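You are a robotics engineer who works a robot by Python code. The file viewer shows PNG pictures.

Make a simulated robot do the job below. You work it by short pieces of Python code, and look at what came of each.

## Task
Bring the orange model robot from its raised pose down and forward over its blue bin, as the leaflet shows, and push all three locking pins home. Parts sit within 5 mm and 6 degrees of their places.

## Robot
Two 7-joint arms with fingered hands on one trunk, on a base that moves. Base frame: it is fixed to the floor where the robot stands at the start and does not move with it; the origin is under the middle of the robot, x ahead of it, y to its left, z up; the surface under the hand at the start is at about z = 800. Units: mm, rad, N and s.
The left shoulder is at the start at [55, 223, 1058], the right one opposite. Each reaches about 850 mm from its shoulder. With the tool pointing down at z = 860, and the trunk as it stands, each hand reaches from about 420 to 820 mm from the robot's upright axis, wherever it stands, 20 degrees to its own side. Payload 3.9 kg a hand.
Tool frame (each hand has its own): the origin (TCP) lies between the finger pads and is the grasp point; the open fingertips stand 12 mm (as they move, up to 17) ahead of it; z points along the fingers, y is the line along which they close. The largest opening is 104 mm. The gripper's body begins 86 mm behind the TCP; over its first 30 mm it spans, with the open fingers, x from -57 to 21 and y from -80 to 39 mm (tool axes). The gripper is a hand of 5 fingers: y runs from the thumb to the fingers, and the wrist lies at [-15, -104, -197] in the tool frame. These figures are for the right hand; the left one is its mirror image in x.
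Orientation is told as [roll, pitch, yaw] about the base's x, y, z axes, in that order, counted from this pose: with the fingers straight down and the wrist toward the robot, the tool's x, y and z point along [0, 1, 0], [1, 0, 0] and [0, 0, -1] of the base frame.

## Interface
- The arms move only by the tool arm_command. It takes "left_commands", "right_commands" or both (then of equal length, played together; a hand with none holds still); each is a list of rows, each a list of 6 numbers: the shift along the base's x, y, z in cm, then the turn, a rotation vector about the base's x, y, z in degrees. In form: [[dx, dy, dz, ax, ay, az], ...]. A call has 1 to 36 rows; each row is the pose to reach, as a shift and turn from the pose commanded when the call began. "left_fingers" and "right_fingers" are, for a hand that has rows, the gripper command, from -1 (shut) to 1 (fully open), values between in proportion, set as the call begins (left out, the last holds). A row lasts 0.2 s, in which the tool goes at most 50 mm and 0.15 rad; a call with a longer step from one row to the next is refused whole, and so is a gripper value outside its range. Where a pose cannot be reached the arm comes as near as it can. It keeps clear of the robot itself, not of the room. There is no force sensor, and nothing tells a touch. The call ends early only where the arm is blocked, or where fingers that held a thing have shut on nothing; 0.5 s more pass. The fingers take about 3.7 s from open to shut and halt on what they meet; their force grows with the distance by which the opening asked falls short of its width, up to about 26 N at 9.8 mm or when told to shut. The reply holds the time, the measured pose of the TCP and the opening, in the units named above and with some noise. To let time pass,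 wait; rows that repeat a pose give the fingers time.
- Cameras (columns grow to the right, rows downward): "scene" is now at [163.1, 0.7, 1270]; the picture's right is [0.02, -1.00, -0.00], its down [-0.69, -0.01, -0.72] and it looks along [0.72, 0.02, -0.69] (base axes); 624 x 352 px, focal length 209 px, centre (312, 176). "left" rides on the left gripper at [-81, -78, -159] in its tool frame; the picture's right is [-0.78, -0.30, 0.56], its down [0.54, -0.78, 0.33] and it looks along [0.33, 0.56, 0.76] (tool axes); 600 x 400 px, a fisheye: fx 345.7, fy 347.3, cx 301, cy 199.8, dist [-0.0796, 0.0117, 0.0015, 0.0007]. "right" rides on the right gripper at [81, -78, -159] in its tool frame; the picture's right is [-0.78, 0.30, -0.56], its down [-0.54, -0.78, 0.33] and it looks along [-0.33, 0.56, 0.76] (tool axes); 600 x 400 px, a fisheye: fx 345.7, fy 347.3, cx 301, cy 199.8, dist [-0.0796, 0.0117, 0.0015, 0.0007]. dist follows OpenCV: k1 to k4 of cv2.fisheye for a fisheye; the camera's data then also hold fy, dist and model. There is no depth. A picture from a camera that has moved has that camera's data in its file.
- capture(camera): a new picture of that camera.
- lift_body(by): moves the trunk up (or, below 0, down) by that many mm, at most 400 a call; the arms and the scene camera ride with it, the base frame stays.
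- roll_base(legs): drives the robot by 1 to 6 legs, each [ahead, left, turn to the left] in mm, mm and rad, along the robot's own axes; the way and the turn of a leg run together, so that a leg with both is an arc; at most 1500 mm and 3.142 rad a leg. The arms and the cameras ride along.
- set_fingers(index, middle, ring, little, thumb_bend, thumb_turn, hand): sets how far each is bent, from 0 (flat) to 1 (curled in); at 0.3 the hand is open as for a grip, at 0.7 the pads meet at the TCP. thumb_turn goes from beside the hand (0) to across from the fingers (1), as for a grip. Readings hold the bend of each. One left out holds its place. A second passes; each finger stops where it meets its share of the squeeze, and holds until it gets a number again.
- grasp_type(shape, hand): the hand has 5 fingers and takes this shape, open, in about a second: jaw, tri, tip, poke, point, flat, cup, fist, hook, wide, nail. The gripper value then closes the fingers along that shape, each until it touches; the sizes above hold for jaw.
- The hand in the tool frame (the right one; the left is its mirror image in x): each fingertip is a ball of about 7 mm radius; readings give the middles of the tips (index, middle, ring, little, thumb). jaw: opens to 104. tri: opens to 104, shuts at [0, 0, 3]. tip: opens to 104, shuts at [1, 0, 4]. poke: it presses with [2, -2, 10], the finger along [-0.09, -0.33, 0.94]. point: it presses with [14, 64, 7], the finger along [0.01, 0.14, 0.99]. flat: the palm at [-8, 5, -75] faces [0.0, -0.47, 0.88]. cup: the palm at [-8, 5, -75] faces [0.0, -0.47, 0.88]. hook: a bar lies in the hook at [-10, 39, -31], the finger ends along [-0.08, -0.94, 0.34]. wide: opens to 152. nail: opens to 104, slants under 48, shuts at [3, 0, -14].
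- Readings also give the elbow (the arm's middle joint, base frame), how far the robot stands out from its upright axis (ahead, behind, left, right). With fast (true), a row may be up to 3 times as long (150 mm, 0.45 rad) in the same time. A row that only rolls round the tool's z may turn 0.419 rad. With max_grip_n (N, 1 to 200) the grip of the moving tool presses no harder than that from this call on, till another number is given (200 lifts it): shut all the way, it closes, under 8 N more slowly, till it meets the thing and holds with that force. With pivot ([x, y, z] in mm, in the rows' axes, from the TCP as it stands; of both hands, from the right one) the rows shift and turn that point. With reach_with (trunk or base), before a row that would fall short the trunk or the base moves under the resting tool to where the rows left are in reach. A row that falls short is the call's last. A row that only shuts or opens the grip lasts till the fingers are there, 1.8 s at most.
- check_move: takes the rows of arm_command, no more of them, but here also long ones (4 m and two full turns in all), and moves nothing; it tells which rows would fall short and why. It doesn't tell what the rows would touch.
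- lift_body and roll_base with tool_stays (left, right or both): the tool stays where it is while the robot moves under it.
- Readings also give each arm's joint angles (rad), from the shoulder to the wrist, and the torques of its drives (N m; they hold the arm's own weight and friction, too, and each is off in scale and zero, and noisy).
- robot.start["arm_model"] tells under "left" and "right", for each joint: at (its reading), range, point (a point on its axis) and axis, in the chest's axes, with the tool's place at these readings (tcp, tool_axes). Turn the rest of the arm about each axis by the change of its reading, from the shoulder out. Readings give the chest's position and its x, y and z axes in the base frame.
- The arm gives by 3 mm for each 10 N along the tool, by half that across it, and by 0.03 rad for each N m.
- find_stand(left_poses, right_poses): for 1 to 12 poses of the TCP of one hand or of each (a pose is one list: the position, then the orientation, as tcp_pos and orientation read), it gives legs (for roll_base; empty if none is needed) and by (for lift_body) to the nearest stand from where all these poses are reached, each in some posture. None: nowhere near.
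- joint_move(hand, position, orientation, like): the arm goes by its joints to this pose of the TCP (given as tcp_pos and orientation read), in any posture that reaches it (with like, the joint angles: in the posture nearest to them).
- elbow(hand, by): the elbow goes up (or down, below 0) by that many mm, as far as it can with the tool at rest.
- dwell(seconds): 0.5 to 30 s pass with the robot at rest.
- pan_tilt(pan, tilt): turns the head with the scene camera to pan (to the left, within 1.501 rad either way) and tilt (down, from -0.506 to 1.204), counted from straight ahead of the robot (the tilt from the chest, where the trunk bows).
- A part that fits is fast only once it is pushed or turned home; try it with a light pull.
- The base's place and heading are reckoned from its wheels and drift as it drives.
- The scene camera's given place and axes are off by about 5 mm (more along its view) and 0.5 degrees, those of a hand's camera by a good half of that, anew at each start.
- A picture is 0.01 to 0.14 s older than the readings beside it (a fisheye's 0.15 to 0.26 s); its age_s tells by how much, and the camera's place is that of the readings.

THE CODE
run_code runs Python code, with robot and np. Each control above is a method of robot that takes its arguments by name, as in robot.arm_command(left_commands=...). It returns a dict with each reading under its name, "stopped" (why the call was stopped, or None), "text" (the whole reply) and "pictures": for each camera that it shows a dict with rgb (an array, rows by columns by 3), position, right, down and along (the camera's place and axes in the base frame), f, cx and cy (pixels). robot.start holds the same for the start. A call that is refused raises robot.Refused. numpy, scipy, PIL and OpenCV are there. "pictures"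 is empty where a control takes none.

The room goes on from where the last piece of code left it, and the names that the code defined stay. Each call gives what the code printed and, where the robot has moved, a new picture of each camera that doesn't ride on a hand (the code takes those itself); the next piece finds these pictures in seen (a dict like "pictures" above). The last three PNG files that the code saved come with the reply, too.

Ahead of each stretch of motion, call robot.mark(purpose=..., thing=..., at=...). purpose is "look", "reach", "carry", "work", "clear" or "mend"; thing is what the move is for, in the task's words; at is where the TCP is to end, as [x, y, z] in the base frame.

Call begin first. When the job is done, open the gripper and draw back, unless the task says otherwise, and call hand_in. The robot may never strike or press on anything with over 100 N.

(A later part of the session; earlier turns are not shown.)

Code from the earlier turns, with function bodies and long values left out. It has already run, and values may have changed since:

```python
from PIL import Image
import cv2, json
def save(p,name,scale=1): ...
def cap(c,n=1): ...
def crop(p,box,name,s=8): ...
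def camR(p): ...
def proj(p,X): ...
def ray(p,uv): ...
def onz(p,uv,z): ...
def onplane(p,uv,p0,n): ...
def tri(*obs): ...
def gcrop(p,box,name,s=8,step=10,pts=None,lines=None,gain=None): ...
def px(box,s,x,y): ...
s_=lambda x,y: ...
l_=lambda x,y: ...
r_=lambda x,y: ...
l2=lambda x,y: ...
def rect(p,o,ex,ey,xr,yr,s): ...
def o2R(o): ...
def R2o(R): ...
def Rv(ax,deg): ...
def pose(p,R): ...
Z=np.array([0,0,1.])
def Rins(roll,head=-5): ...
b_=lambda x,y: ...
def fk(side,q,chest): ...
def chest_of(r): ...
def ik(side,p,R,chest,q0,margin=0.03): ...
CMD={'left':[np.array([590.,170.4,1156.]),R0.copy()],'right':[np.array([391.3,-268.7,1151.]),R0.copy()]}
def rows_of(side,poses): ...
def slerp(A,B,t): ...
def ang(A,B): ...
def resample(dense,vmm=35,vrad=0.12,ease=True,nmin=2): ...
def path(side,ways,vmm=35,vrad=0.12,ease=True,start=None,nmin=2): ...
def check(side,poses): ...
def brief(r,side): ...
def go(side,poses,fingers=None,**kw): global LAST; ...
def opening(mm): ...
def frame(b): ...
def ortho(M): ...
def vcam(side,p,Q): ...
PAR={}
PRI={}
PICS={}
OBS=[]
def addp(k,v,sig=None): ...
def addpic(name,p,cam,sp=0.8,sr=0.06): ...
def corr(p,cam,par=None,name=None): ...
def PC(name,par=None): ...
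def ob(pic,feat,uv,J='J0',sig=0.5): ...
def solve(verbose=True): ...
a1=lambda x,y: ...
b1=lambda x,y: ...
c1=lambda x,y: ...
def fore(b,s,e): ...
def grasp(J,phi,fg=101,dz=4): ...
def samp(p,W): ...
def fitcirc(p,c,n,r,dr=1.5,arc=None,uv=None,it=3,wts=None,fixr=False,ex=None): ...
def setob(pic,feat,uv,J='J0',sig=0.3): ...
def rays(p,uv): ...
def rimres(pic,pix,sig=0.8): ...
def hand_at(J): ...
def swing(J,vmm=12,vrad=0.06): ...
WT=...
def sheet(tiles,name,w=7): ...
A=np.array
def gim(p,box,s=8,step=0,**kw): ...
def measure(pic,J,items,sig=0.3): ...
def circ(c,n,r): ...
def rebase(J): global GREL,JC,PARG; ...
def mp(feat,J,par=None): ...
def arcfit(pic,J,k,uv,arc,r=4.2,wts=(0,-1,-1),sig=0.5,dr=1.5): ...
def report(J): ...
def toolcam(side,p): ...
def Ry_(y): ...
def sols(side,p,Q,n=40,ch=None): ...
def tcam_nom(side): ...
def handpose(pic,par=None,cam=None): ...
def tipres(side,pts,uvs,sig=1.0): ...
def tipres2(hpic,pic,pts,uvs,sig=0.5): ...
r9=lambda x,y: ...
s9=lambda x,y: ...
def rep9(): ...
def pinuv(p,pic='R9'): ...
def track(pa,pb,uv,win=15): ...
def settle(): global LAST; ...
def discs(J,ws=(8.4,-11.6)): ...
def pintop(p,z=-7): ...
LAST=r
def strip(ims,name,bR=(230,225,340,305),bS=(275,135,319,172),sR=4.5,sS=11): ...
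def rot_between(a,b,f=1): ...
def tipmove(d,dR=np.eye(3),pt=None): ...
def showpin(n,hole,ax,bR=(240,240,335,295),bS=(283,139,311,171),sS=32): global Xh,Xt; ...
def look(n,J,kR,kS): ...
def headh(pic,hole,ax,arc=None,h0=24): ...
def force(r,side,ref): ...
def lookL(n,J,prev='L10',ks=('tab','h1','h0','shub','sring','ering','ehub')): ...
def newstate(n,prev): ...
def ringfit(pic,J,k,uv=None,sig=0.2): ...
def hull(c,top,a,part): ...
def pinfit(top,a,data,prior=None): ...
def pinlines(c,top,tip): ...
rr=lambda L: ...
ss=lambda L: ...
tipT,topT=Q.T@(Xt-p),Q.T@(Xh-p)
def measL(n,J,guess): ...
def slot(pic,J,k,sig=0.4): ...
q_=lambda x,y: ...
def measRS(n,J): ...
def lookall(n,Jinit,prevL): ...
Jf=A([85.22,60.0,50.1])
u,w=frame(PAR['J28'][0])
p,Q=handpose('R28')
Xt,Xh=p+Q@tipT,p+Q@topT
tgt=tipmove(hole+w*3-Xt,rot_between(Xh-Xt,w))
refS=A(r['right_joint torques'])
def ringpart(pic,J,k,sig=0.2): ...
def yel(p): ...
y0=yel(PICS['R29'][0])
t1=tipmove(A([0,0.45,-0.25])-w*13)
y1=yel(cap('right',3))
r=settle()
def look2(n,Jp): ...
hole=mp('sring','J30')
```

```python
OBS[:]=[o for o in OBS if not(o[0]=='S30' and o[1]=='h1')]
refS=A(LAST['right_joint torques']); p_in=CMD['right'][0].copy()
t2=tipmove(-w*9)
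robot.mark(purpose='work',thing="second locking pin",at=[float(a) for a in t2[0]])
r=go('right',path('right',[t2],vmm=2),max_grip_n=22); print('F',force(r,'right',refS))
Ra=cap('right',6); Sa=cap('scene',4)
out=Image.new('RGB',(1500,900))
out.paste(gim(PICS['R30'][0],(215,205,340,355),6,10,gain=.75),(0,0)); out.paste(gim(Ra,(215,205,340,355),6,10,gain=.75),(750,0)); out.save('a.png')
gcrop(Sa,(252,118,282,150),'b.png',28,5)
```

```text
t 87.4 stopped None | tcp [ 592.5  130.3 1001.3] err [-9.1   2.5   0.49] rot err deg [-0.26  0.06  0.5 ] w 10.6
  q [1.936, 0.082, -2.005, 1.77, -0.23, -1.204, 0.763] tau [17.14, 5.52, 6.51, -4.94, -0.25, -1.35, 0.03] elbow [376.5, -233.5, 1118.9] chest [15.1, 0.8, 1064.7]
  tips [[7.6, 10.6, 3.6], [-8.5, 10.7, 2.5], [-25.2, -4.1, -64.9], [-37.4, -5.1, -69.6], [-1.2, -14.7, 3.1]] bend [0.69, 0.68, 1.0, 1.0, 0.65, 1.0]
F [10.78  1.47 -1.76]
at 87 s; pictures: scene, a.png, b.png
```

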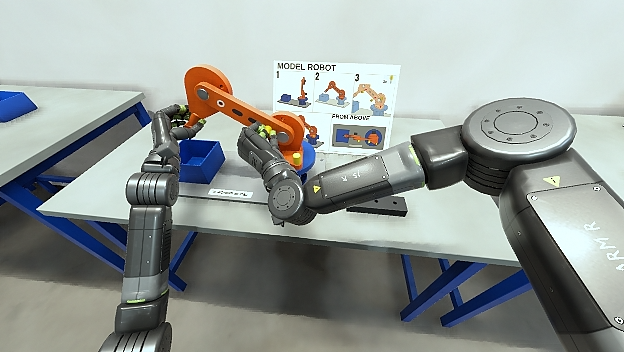

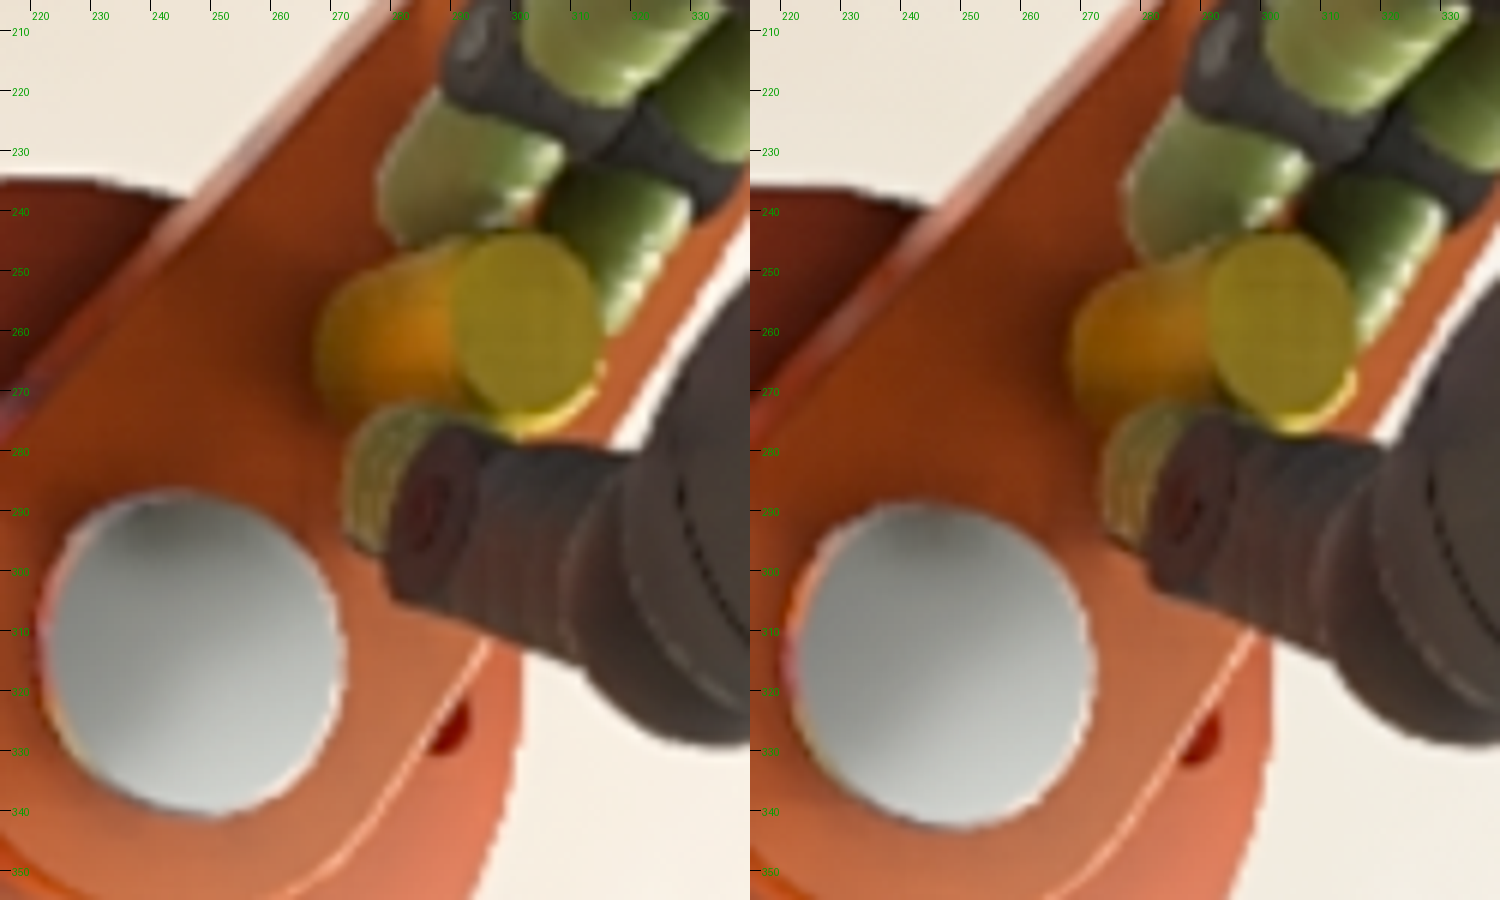

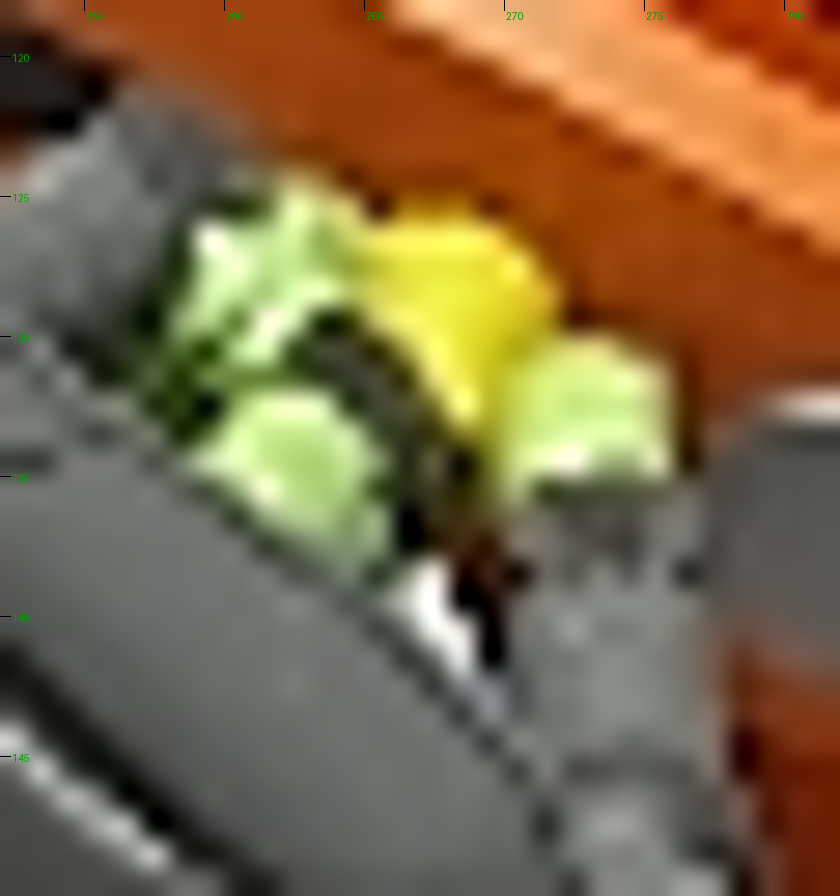

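```python
def lookLS(n,Jp,prevL,ks=('shub','ering','ehub')):
    addp('J'+n,PAR[Jp])
    for k,c in [('L','left'),('S','scene')]: addpic(k+n,cap(c,6),c,1,.07)
    g={o[1]:o[2] for o in OBS if o[0]==prevL}; pa,a=PICS[prevL][0],PICS['L'+n][0]
    measure('S'+n,'J'+n,[(k,None) for k in ks],0.3)
    measL(n,'J'+n,{k:track(pa,a,[g[k]],wn)[0] for k,wn in [('ehub',81),('ering',51),('e0',31),('cb',21)]})
    solve(False); report('J'+n)
lookLS('31','J29','L28'); brief(LAST,'left')
u,w=frame(PAR['J31'][0]); er=mp('ering','J31')
gcrop(PC('L31'),(420,150,560,290),'a.png',8,10,gain=.7,lines=[circ(mp(k,'J31'),w,4.3) for k in('e0','e1','e2')])
```

```text
S31 shub [282.79 137.26] r 15.87 rms 0.3
S31 ering [220.74 103.58] r 8.5 rms 0.2
S31 ehub [202.99  94.49] r 13.05 rms 0.28
L31 ehub [459.76 159.29] r 13.19 rms 0.14
L31 ering [514.35 231.03] r 8.75 rms 0.04
L31 e0 [450.57 250.49] 4.151466290169127 0.11423360960303282
cost 173.5 dof 698
cost 173.6 dof 700
J31 [85.55 59.4  50.68] misalign base [0.65] sh -0.6 el [-1.33] | from start 70.77703901057684 59.142388132995094 43.8707050030272
{'tab': [575.2, 56.7, 923.2], 'sring': [608.3, 127.0, 1001.2], 'ering': [616.3, 230.3, 1062.4]}
t 87.4 stopped None | tcp [ 654.3  322.8 1007.7] err [-0.52 -0.01 -1.1 ] rot err deg [ 0.15 -0.15  0.04] w 17.2
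  q [0.559, 0.311, 0.099, 1.868, 0.061, -0.476, 1.134] tau [14.84, 5.61, 2.44, 8.88, 0.0, 2.71, 0.55] elbow [198.9, 326.5, 781.2] chest [15.1, 0.8, 1064.7]
  tips [[-5.1, 15.6, 3.6], [10.7, 15.3, 3.3], [27.7, 15.8, 0.6], [42.5, 18.4, -12.1], [-0.3, -18.8, 3.3]] bend [0.64, 0.64, 0.64, 0.64, 0.62, 1.0]
at 87 s; pictures: a.png
```

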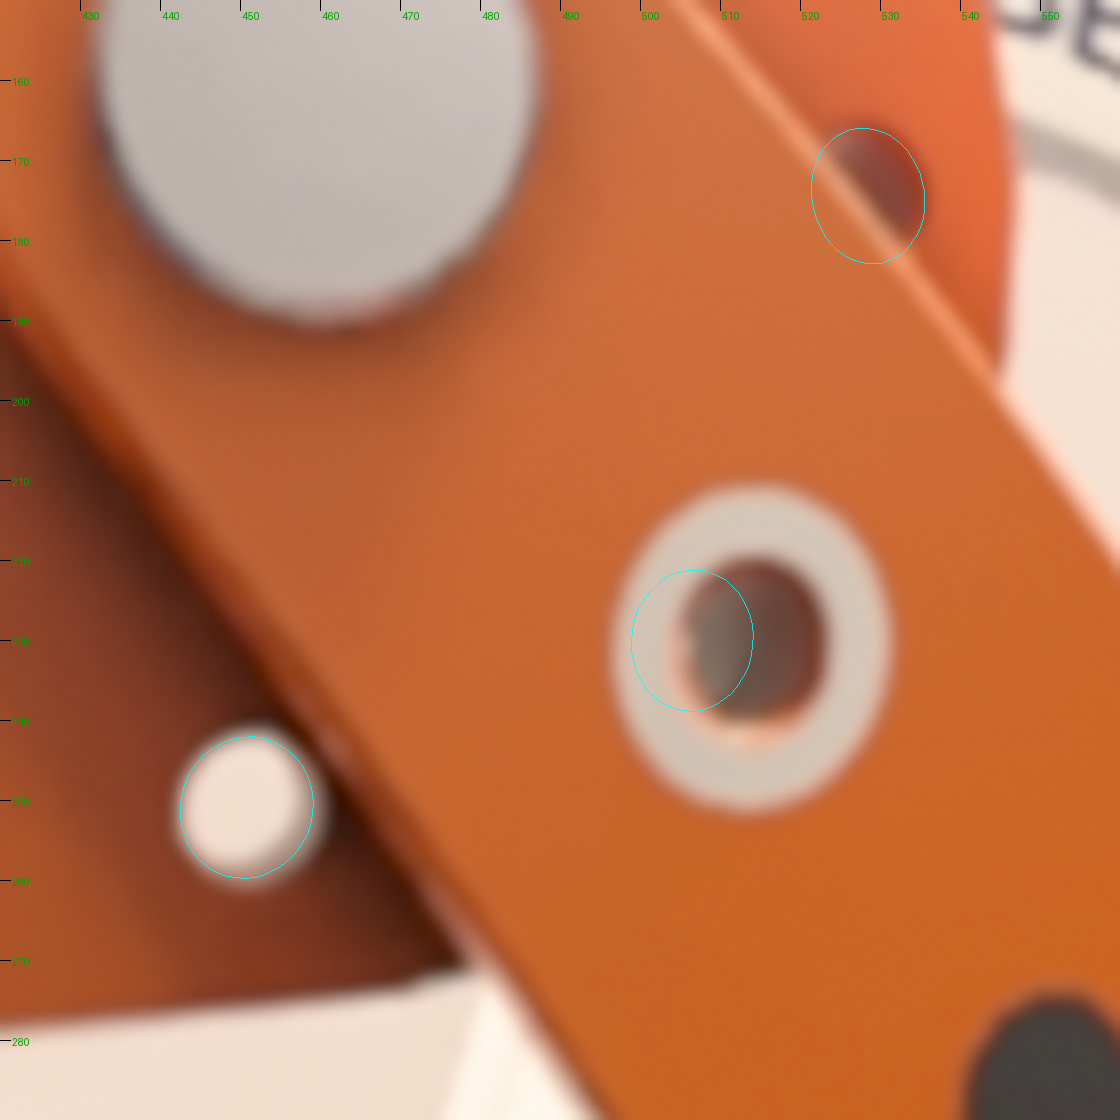

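```python
rebase('J31')
Jg=A([85.3,60.25,49.85])
robot.mark(purpose='work',thing="orange model robot",at=[float(a) for a in hand_at(Jg)[0]])
r=go('left',swing(Jg,2,0.02)); JC=Jg; r=settle()
lookLS('32','J31','L31'); brief(LAST,'right')
gcrop(PC('L32'),(420,150,560,290),'a.png',8,10,gain=.7,lines=[circ(mp(k,'J32'),w,4.3) for k in('e0','e1','e2')])
```

```text
t 88.3 stopped None | tcp [ 655.   323.3 1007.5] err [-1.06 -1.96  0.38] rot err deg [ 0.08 -0.14  0.25] w 17.2
  q [0.559, 0.323, 0.096, 1.861, 0.068, -0.466, 1.131] tau [12.99, 8.05, 5.71, 7.41, -0.4, 1.95, 0.4] elbow [194.0, 327.5, 783.2] chest [15.2, 0.3, 1063.4]
  tips [[-5.1, 15.6, 3.6], [10.7, 15.3, 3.3], [27.7, 15.3, 0.0], [42.2, 16.8, -12.5], [-0.3, -18.8, 3.3]] bend [0.64, 0.64, 0.64, 0.64, 0.62, 1.0]
S32 shub [282.38 137.38] r 15.95 rms 0.45
S32 ering [220.54 103.69] r 8.57 rms 0.18
S32 ehub [202.82  94.53] r 12.98 rms 0.28
L32 ehub [460.01 157.26] r 12.95 rms 0.15
L32 ering [515.28 228.22] r 8.62 rms 0.04
L32 e0 [452.41 249.1 ] 4.362750507384347 0.21300425145967314
cost 174.3 dof 711
cost 174.9 dof 713
J32 [85.16 59.43 50.85] misalign base [0.26] sh -0.57 el [-1.48] | from start 70.38268105021935 59.160986656407914 43.723262905325704
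{'tab': [575.0, 57.1, 923.2], 'sring': [608.6, 127.2, 1001.2], 'ering': [617.3, 230.4, 1062.4]}
t 88.8 stopped None | tcp [ 592.6  130.2 1001.4] err [-9.    2.4   0.59] rot err deg [-0.26  0.06  0.5 ] w 10.6
  q [1.934, 0.08, -2.004, 1.768, -0.229, -1.203, 0.763] tau [17.75, 5.36, 6.03, -4.78, -0.14, -1.88, -0.07] elbow [378.5, -231.4, 1117.6] chest [15.2, 0.2, 1063.4]
  tips [[8.3, 11.3, 2.7], [-8.5, 10.7, 2.5], [-25.2, -4.1, -64.9], [-37.4, -5.1, -69.6], [-1.2, -14.7, 3.1]] bend [0.69, 0.68, 1.0, 1.0, 0.65, 1.0]
at 89 s; pictures: scene, a.png
```

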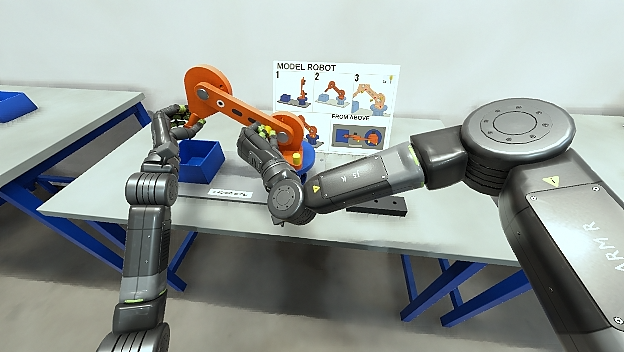

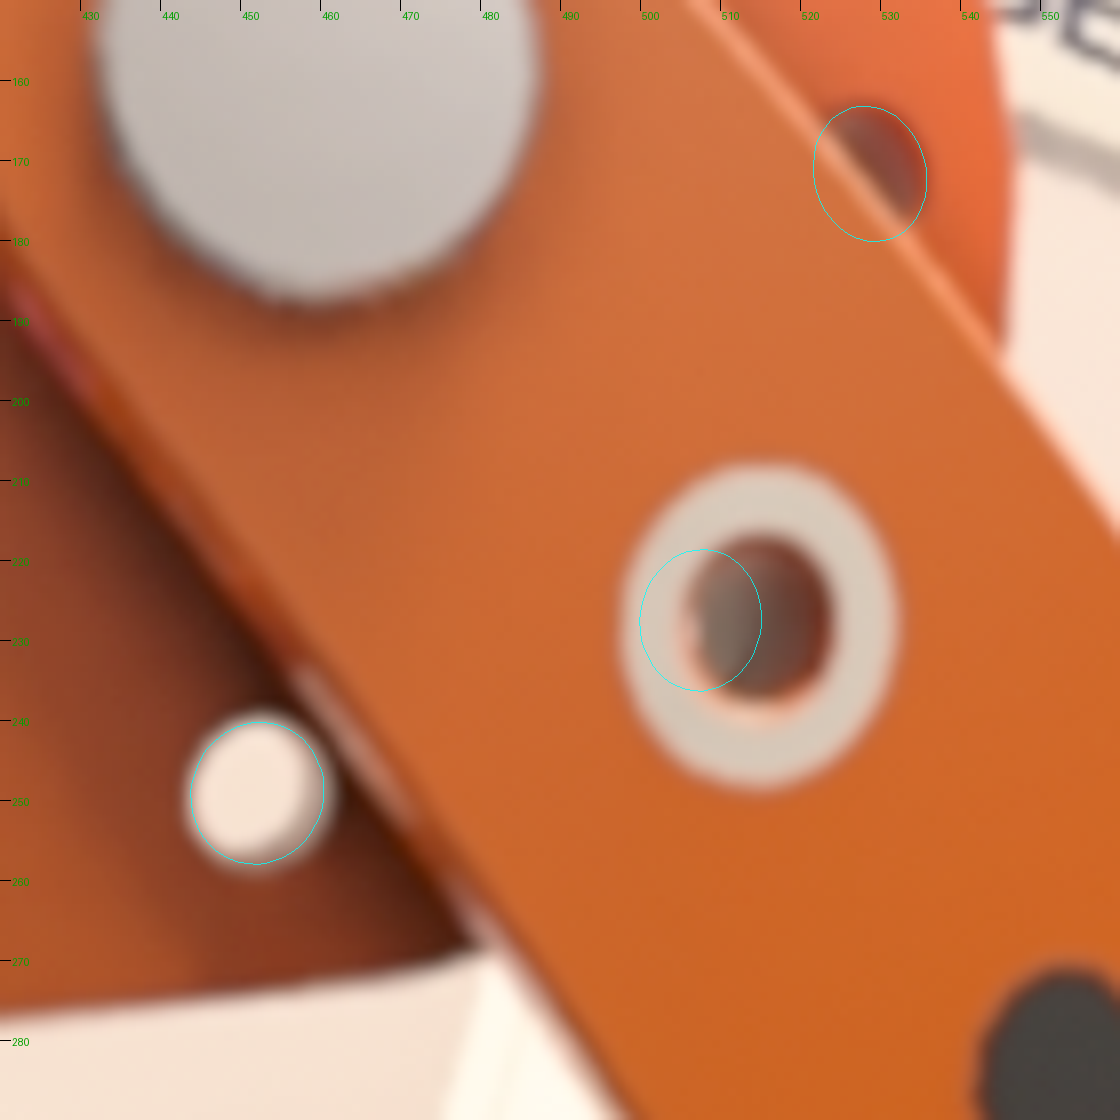

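```python
rebase('J32')
Jh=A([85.16,59.55,49.15])
robot.mark(purpose='work',thing="orange model robot",at=[float(a) for a in hand_at(Jh)[0]])
r=go('left',swing(Jh,2,0.02)); JC=Jh; r=settle()
lookLS('33','J32','L32'); brief(LAST,'right')
gcrop(PC('L33'),(420,150,560,290),'a.png',8,10,gain=.7,lines=[circ(mp(k,'J33'),w,4.3) for k in('e0','e1','e2')])
```

```text
t 90.0 stopped None | tcp [ 655.3  325.5 1008.4] err [-0.96 -2.18 -0.25] rot err deg [-0.22 -0.22 -0.27] w 17.3
  q [0.559, 0.351, 0.086, 1.854, 0.086, -0.452, 1.122] tau [12.88, 7.5, 5.47, 8.32, -0.48, 1.9, 0.39] elbow [195.0, 335.6, 786.5] chest [15.3, 0.2, 1063.3]
  tips [[-5.1, 15.6, 3.6], [10.7, 15.3, 3.3], [27.7, 15.3, 0.0], [43.7, 17.6, -12.4], [-0.1, -19.4, 2.5]] bend [0.64, 0.64, 0.65, 0.65, 0.61, 1.0]
S33 shub [282.4  137.35] r 15.88 rms 0.44
S33 ering [220.57 103.61] r 8.59 rms 0.18
S33 ehub [202.8   94.48] r 13.02 rms 0.24
L33 ehub [460.08 155.36] r 13.18 rms 0.14
L33 ering [516.92 224.51] r 8.73 rms 0.03
L33 e0 [453.34 247.25] 4.461169033887024 0.13261517051209168
cost 176.7 dof 724
cost 176.9 dof 726
J33 [85.46 59.41 49.92] misalign base [0.56] sh -0.59 el [-0.57] | from start 70.69163886778934 59.1379756217175 44.62620364522334
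{'tab': [575.1, 56.8, 923.2], 'sring': [608.4, 127.1, 1001.2], 'ering': [616.6, 230.3, 1062.4]}
t 90.5 stopped None | tcp [ 592.7  130.  1001.6] err [-8.9   2.2   0.79] rot err deg [-0.26  0.06  0.5 ] w 10.5
  q [1.936, 0.082, -2.004, 1.768, -0.229, -1.203, 0.763] tau [17.51, 5.16, 6.31, -4.76, -0.12, -1.54, -0.03] elbow [378.5, -231.4, 1117.6] chest [15.4, 0.2, 1063.3]
  tips [[9.0, 9.8, 2.8], [-8.5, 10.7, 2.5], [-25.2, -4.1, -64.9], [-37.4, -5.1, -69.6], [-0.7, -14.9, 3.0]] bend [0.68, 0.68, 1.0, 1.0, 0.64, 1.0]
at 91 s; pictures: scene, a.png
```

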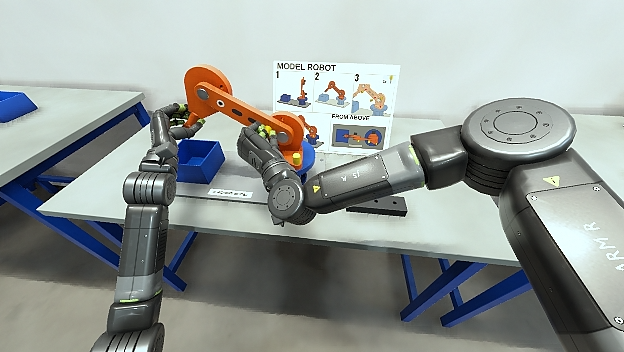

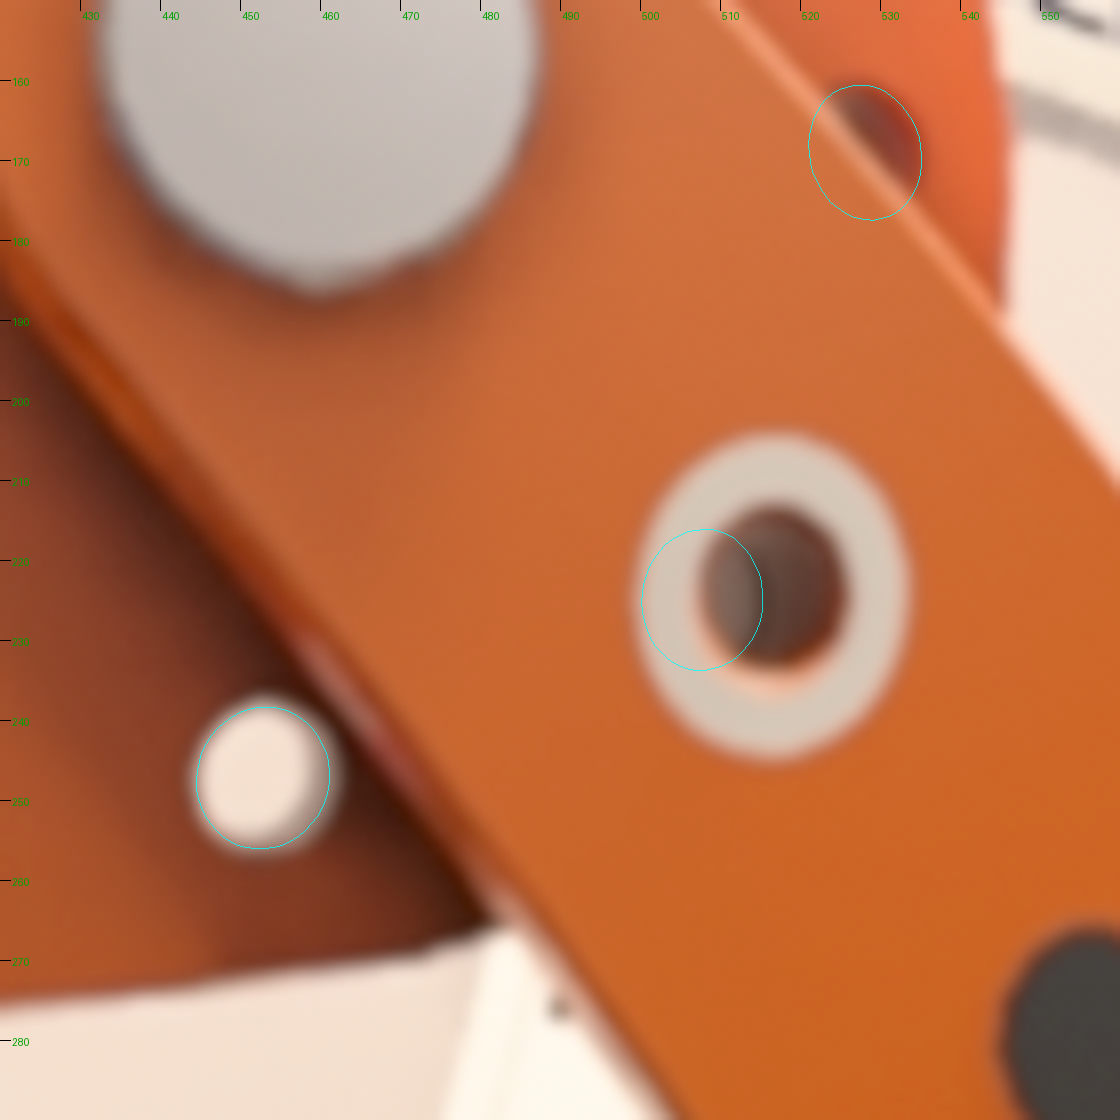

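```python
rebase('J33')
Ji=JC+A([-0.1,0.0,-0.65])
robot.mark(purpose='work',thing="orange model robot",at=[float(a) for a in hand_at(Ji)[0]])
r=go('left',swing(Ji,2,0.02)); JC=Ji
p0,Q0=CMD['left']
QL=Rv(Z,-22)@Q0; pL=A([560,385,1040.])
c=vcam('left',pL,QL); print(c['position'],proj(c,[mp(k,JC) for k in('ering','sring','ehub','e0')]),pL+QL@[15,-104,-197])
P_=[(p0,Q0)]*2+path('left',[(p0-Q0[:,2]*45,Q0),(pL,QL)],vmm=20,vrad=0.08)
print(check('left',P_))
q=A(LAST['left_joint angles']); CH=chest_of(LAST)
for p,Q in P_: q,e=ik('left',p,Q,CH,q)
print(q,fk('left',q,CH)[2][[3,5]])
```

```text
t 91.4 stopped None | tcp [ 654.7  326.  1009.8] err [-2.04 -2.48  0.4 ] rot err deg [-0.08 -0.17 -0.07] w 17.9
  q [0.56, 0.358, 0.084, 1.852, 0.084, -0.452, 1.117] tau [13.07, 6.82, 6.26, 8.09, -0.68, 1.88, 0.37] elbow [192.9, 338.4, 783.7] chest [15.2, 0.2, 1063.4]
  tips [[-6.7, 15.0, 4.4], [10.7, 15.3, 3.3], [27.1, 14.8, -0.6], [43.7, 17.6, -12.4], [-0.1, -19.4, 2.5]] bend [0.64, 0.64, 0.65, 0.65, 0.62, 1.0]
[ 370.67  412.07 1076.72] [[478.8  266.1 ]
 [529.27 342.19]
 [455.34 233.29]
 [440.59 275.67]] [362.92 479.74 994.89]
every row is in reach
left fingertips at the last pose, as now bent (base frame): [[570.0, 386.0, 1053.0], [576.0, 395.0, 1041.0], [579.0, 407.0, 1029.0], [577.0, 425.0, 1021.0], [551.0, 374.0, 1027.0]]
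[0.11 1.21 0.14 1.87 0.75 0.08 1.39] [[ 68.22 531.9  944.67]
 [362.49 479.74 994.71]]
at 91 s; pictures: scene
```

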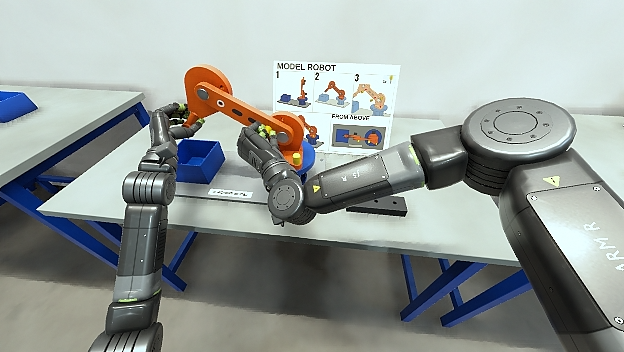

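```python
robot.mark(purpose='clear',thing="orange model robot",at=[float(a) for a in pL])
r=go('left',[(p0,Q0)],fingers=opening(46))
lookLS('34','J33','L33')
gcrop(PC('L34'),(420,150,560,290),'a.png',8,10,gain=.7,lines=[circ(mp(k,'J34'),w,4.3) for k in('e0','e1','e2')])
j=PAR['J34']; mis=90+j[1]-j[2]-PAR['ae1'][0]
if abs(mis)<0.6:
    r=go('left',path('left',[(p0-Q0[:,2]*45,Q0),(pL,QL)],vmm=20,vrad=0.08)); brief(r,'right')
    La=cap('left',4); Ra=cap('right',4); gcrop(La,(300,150,600,400),'b.png',4,20); gcrop(Ra,(215,205,340,355),'c.png',6,10,gain=.75)
```

```text
t 93.6 stopped None | tcp [ 655.3  328.6 1009.8] err [-1.44  0.12  0.4 ] rot err deg [-0.05 -0.14  0.19] w 45.2
  q [0.562, 0.358, 0.086, 1.85, 0.08, -0.452, 1.117] tau [12.77, 6.4, 3.21, 5.84, -0.35, 1.29, 0.23] elbow [195.5, 341.3, 784.2] chest [15.0, 0.8, 1063.4]
  tips [[-6.4, 29.9, 5.2], [9.7, 29.9, 4.3], [27.3, 31.3, 0.4], [41.8, 33.3, -12.3], [-0.4, -31.1, 2.9]] bend [0.53, 0.52, 0.52, 0.52, 0.53, 1.0]
S34 shub [282.26 137.38] r 15.85 rms 0.44
S34 ering [221.29 102.83] r 8.36 rms 0.22
S34 ehub [203.81  93.56] r 12.68 rms 0.31
L34 ehub [461.27 158.81] r 12.48 rms 0.23
L34 ering [517.72 224.89] r 8.38 rms 0.05
L34 e0 [455.34 247.78] 4.0516316861999035 0.11385958445700509
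cost 350.6 dof 737
  big L34 ehub [-2.   -3.15]
  big L34 e0 [-0.26  1.37]
  big L34 cb [29.41 -1.4 ]
cost 362.5 dof 739
  big L34 ehub [-1.61 -1.81]
  big L34 cb [31.57 -2.84]
J34 [85.15 59.72 50.96] misalign base [0.3] sh -0.28 el [-1.32] | from start 70.47260232413555 59.432312783536595 43.879262555861374
{'tab': [575.0, 57.0, 923.2], 'sring': [608.6, 127.3, 1001.0], 'ering': [617.3, 230.9, 1061.7]}
at 94 s; pictures: scene, a.png
```

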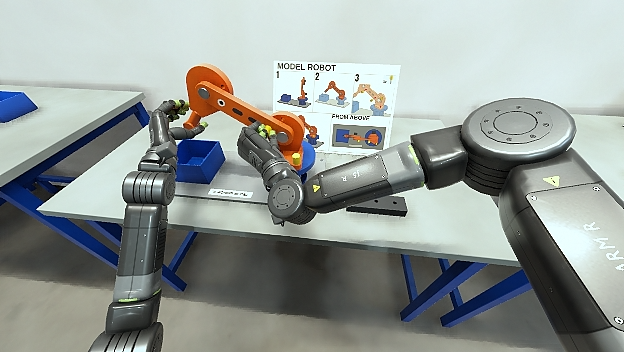

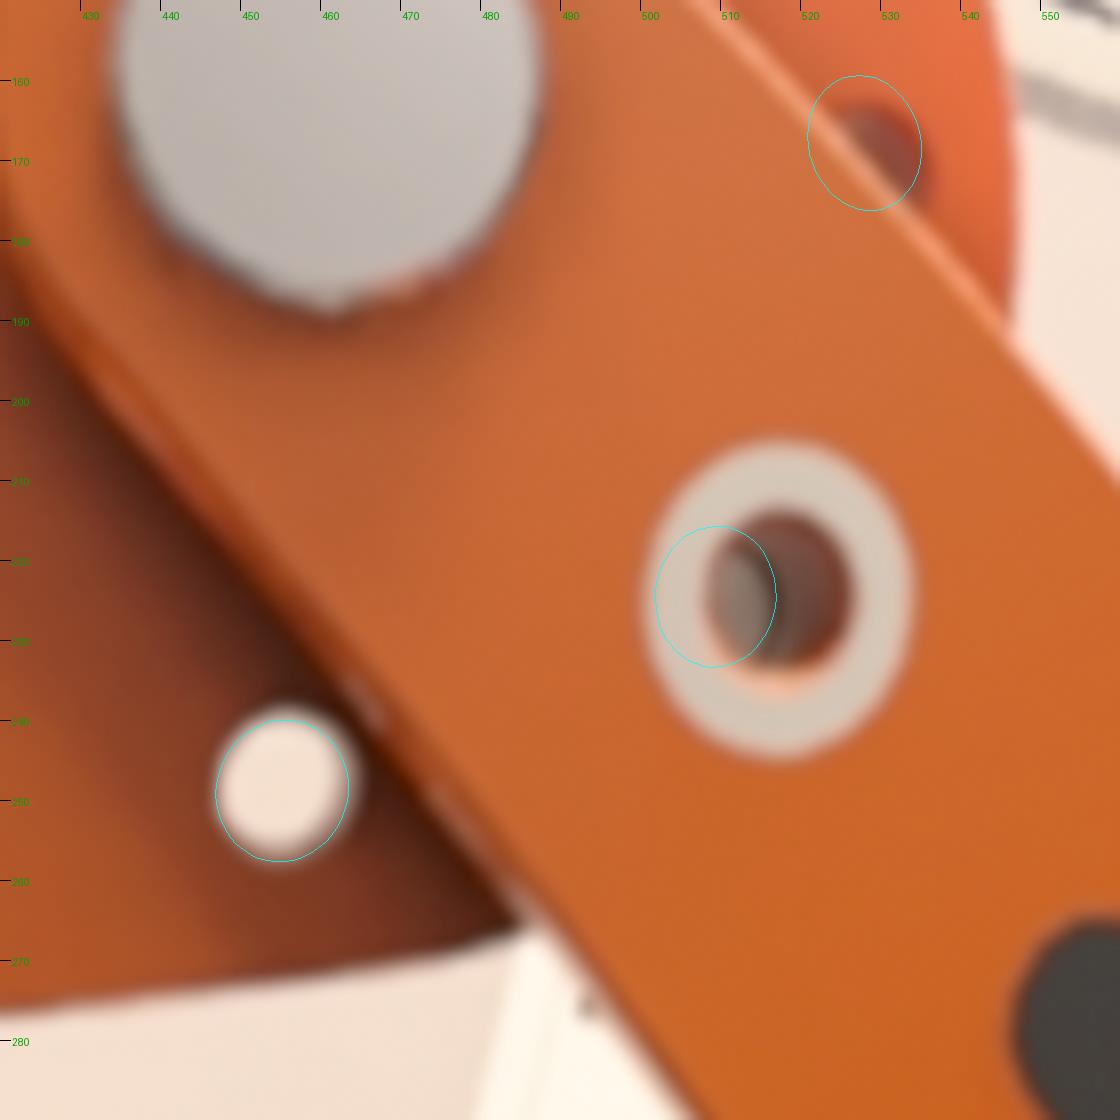

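```python
OBS[:]=[o for o in OBS if not(o[0]=='L34' and o[1]=='cb')]
solve(False); slot('L34','J34','slot2'); solve(False); report('J34'); print(PAR['d_L34'],PAR['d_S34']); brief(LAST,'right'); print(force(LAST,'right',refS))
out=Image.new('RGB',(1400,1400))
for i,n in enumerate(['S33','S34']):
    out.paste(gim(PC(n),(140,120,340,220),7,10,pts=[PAR['p_'+k] for k in('screwFR','screwFL','screwBR','cornerFR')]),(0,700*i))
out.save('a.png')
Rb=cap('right',6)
out=Image.new('RGB',(1200,1600)); out.paste(gim(Ra,(0,0,600,400),2,50),(0,0)); out.paste(gim(Rb,(0,0,600,400),2,50),(0,800)); out.save('b.png')
```

```text
cost 179.7 dof 737
cost 179.8 dof 737
J34 [83.14 59.4  48.68] misalign base [-1.77] sh -0.6 el [0.66] | from start 68.36839797999306 59.11550339102761 45.86052787366422
{'tab': [573.8, 59.1, 923.2], 'sring': [609.9, 128.1, 1001.2], 'ering': [622.2, 230.9, 1062.5]}
[-0.53 -0.53 -0.48  0.    0.    0.01] [ 0.13 -0.33 -0.03 -0.01 -0.   -0.01]
t 93.6 stopped None | tcp [ 594.5  131.4 1000.9] err [-7.1   3.6   0.09] rot err deg [-0.32  0.07  0.38] w 10.5
  q [1.936, 0.082, -2.004, 1.765, -0.229, -1.199, 0.763] tau [17.77, 5.21, 6.22, -4.27, -0.23, -1.87, -0.04] elbow [379.5, -232.0, 1116.9] chest [15.0, 0.8, 1063.4]
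  tips [[8.1, 12.1, 4.3], [-9.2, 10.6, 4.7], [-25.2, -4.1, -64.9], [-37.4, -5.1, -69.6], [-0.7, -14.9, 3.0]] bend [0.67, 0.67, 1.0, 1.0, 0.64, 1.0]
[ 6.86 -1.94 -0.96]
at 94 s; pictures: a.png, b.png
```

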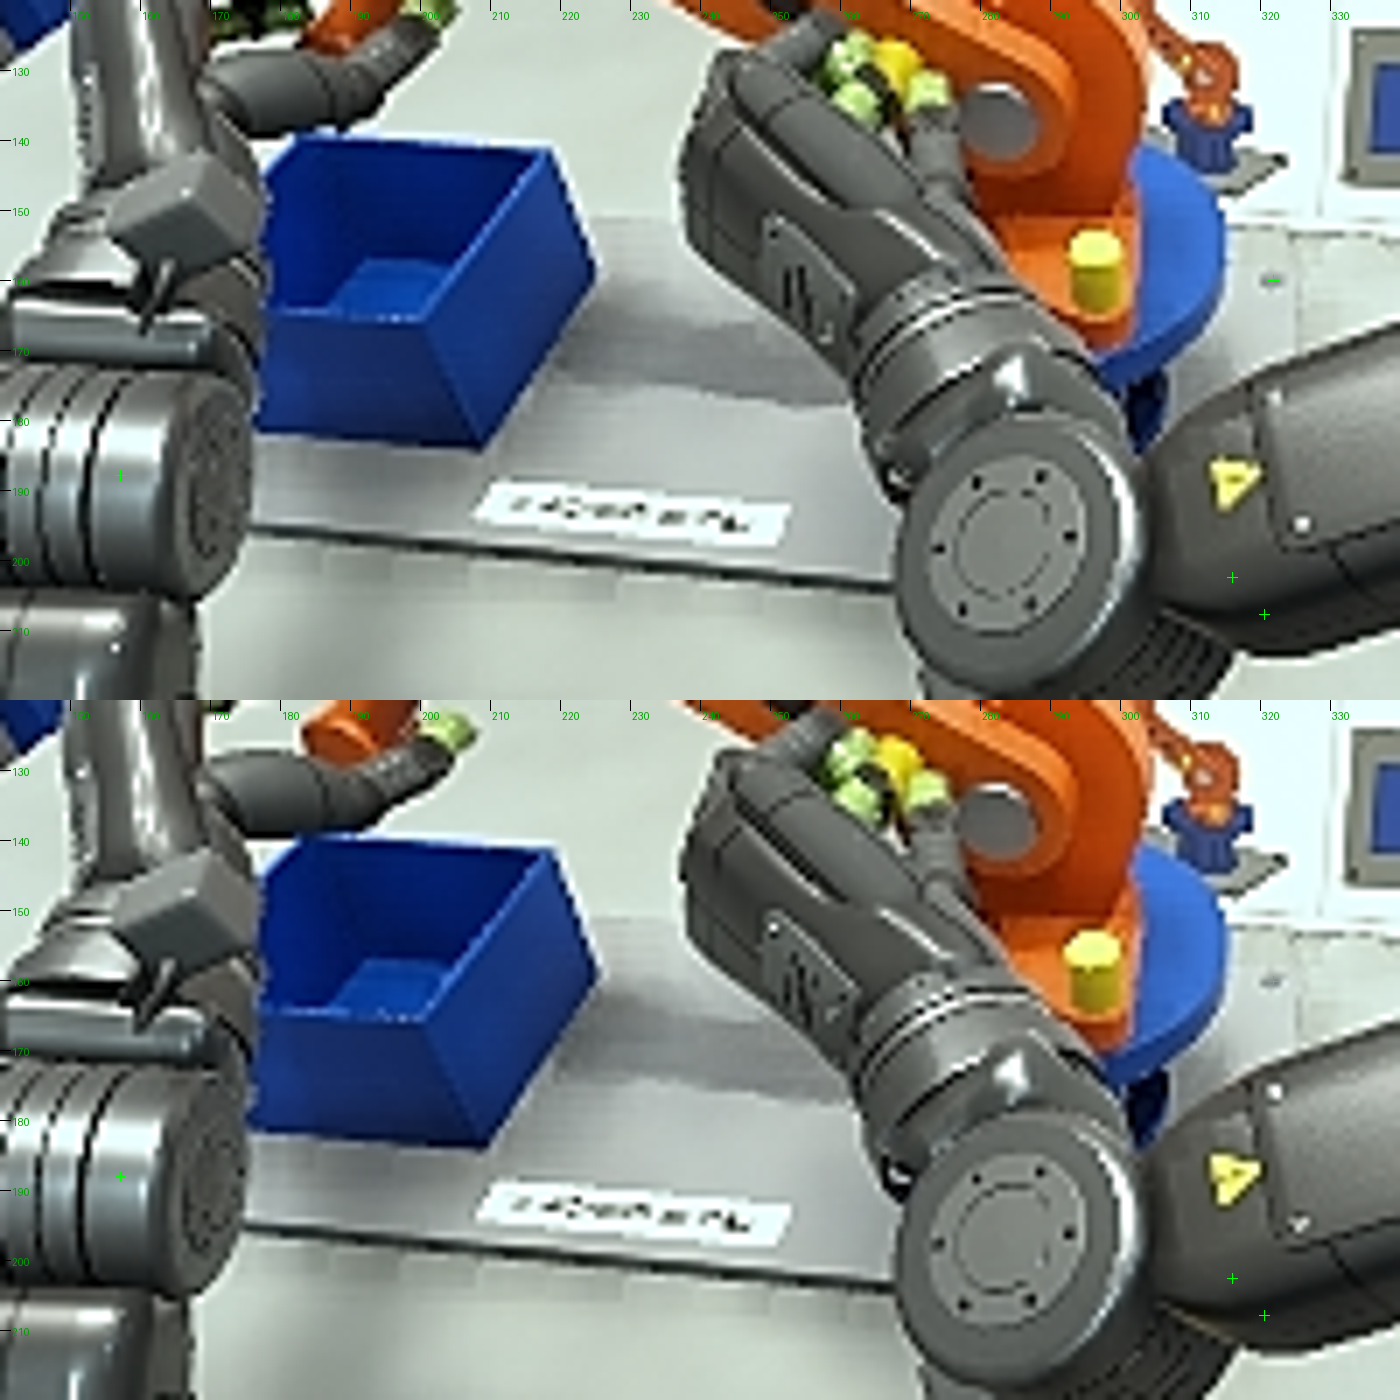

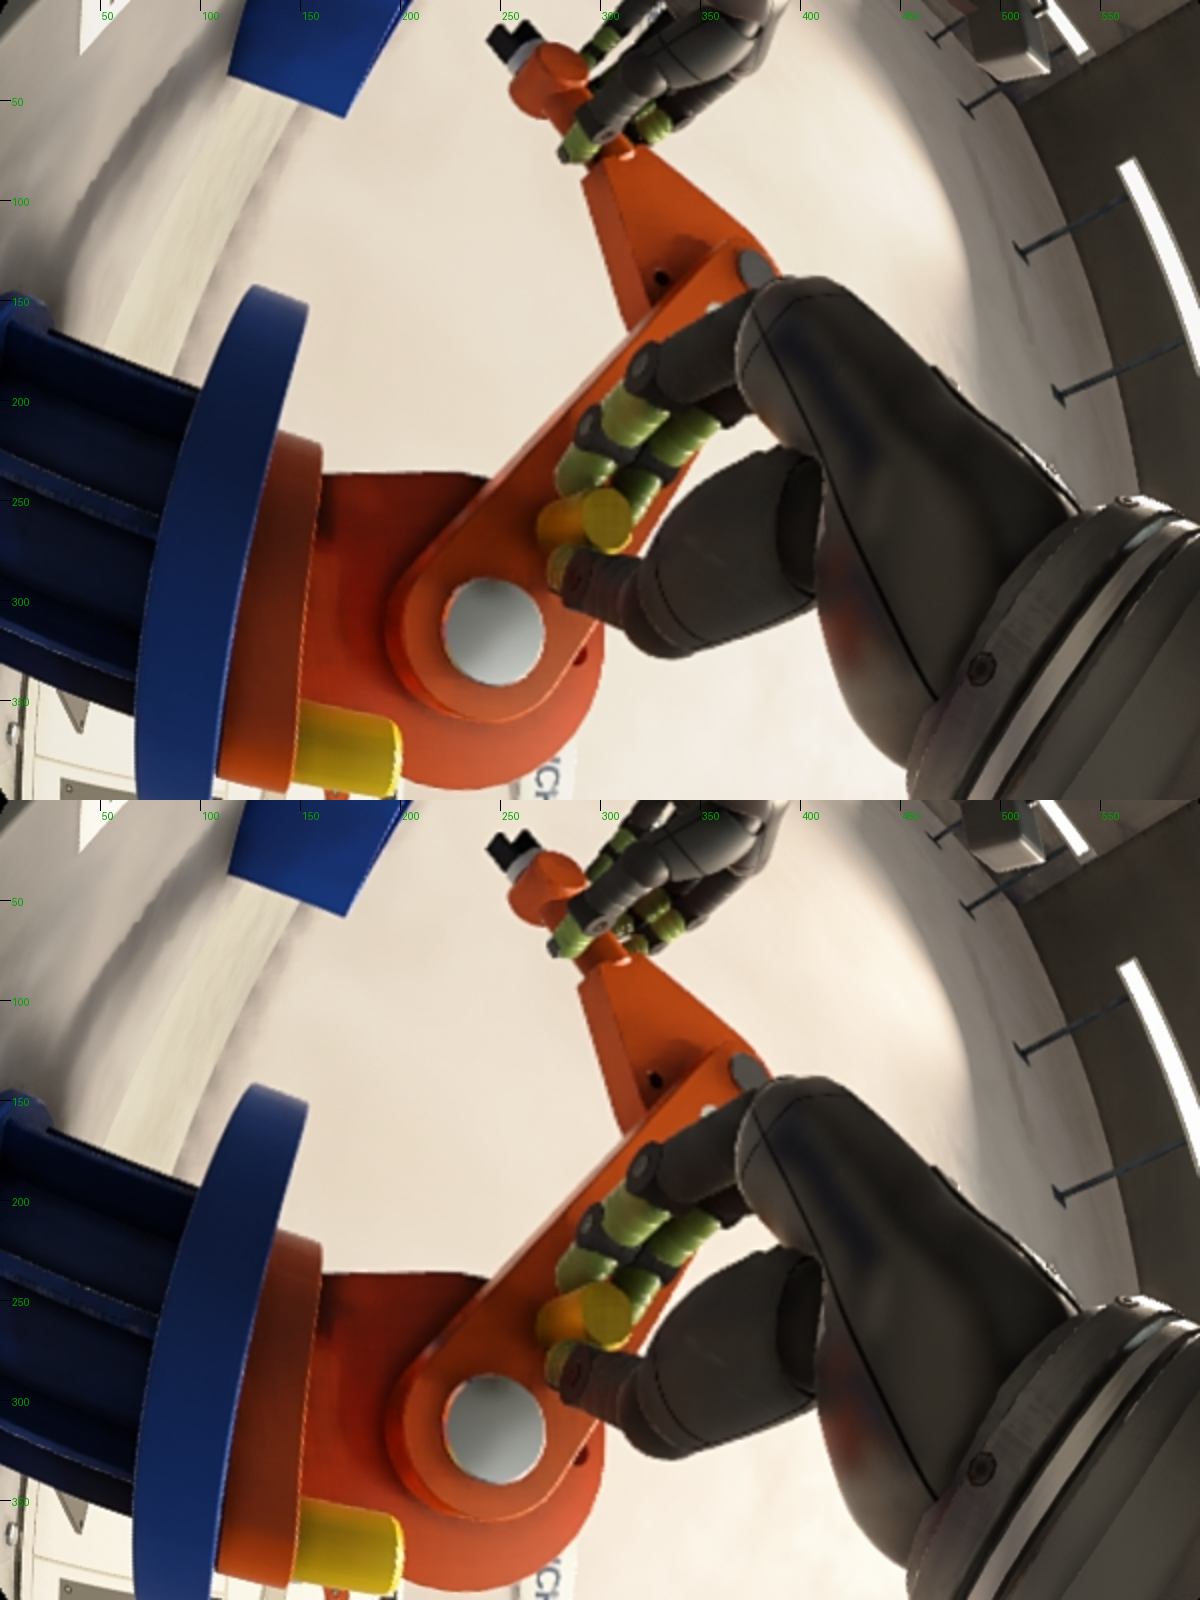

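```python
u,w=frame(84)
t3=tipmove(-w*12)
robot.mark(purpose='work',thing="second locking pin",at=[float(a) for a in t3[0]])
r=go('right',path('right',[t3],vmm=3),max_grip_n=26); print('F',force(r,'right',refS))
Rc=cap('right',4)
t4=(p_in+w*2.0+A([0,0.8,0]),CMD['right'][1])
robot.mark(purpose='work',thing="second locking pin",at=[float(a) for a in t4[0]])
r=go('right',path('right',[(p_in-w*3,CMD['right'][1])],vmm=6))
r=go('right',path('right',[t4],vmm=2),max_grip_n=4); r=settle(); print('F',force(r,'right',refS))
Rd=cap('right',4)
out=Image.new('RGB',(1500,600))
for i,p in enumerate([Rb,Rc,Rd]): out.paste(gim(p,(215,205,340,355),4,10,gain=.75),(500*i,0))
out.save('a.png'); gcrop(Rd,(60,200,360,400),'b.png',4.5,20)
```

```text
t 95.1 stopped None | tcp [ 596.5  127.5 1003.5] err [-17.04   0.96   2.69] rot err deg [-0.21 -0.    0.48] w 9.8
  q [1.93, 0.087, -2.002, 1.749, -0.234, -1.175, 0.764] tau [17.45, 6.31, 5.84, -7.79, 0.24, -1.27, 0.03] elbow [378.4, -232.4, 1114.9] chest [10.1, -1.2, 1063.2]
  tips [[9.9, 13.1, 4.1], [-10.8, 2.8, -0.4], [-25.2, -4.1, -64.9], [-37.4, -5.1, -69.6], [2.9, -13.4, 1.7]] bend [0.65, 0.72, 1.0, 1.0, 0.64, 1.0]
F [20.64  5.07 -3.13]
t 96.4 stopped None | tcp [ 593.   127.3 1001.2] err [-2.61 -0.9   0.39] rot err deg [-0.15 -0.01  0.08] w 8.8
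  q [1.948, 0.087, -2.004, 1.782, -0.22, -1.21, 0.761] tau [16.0, 2.02, 6.97, -1.72, -0.8, -0.6, 0.01] elbow [377.7, -235.7, 1120.6] chest [17.6, 1.0, 1062.5]
  tips [[10.1, 14.0, 4.1], [-11.0, 3.6, 1.1], [-25.2, -4.1, -64.9], [-37.4, -5.1, -69.6], [3.3, -12.0, 1.5]] bend [0.64, 0.71, 1.0, 1.0, 0.65, 1.0]
t 97.8 stopped None | tcp [ 592.1  127.2 1002.8] err [ 1.46 -2.32  1.99] rot err deg [-0.05 -0.13 -0.23] w 11.0
  q [1.948, 0.086, -2.0, 1.789, -0.218, -1.227, 0.752] tau [15.42, -0.46, 6.77, -0.22, -0.76, -0.11, 0.07] elbow [378.0, -234.3, 1119.6] chest [18.8, 2.1, 1063.1]
  tips [[10.2, 15.4, 4.9], [-8.8, 6.5, 2.3], [-24.8, -4.7, -64.6], [-37.3, -5.8, -70.1], [2.2, -13.1, 3.4]] bend [0.62, 0.71, 1.0, 1.0, 0.65, 1.0]
F [ 0.    4.27 -2.98]
at 98 s; pictures: scene, a.png, b.png
```

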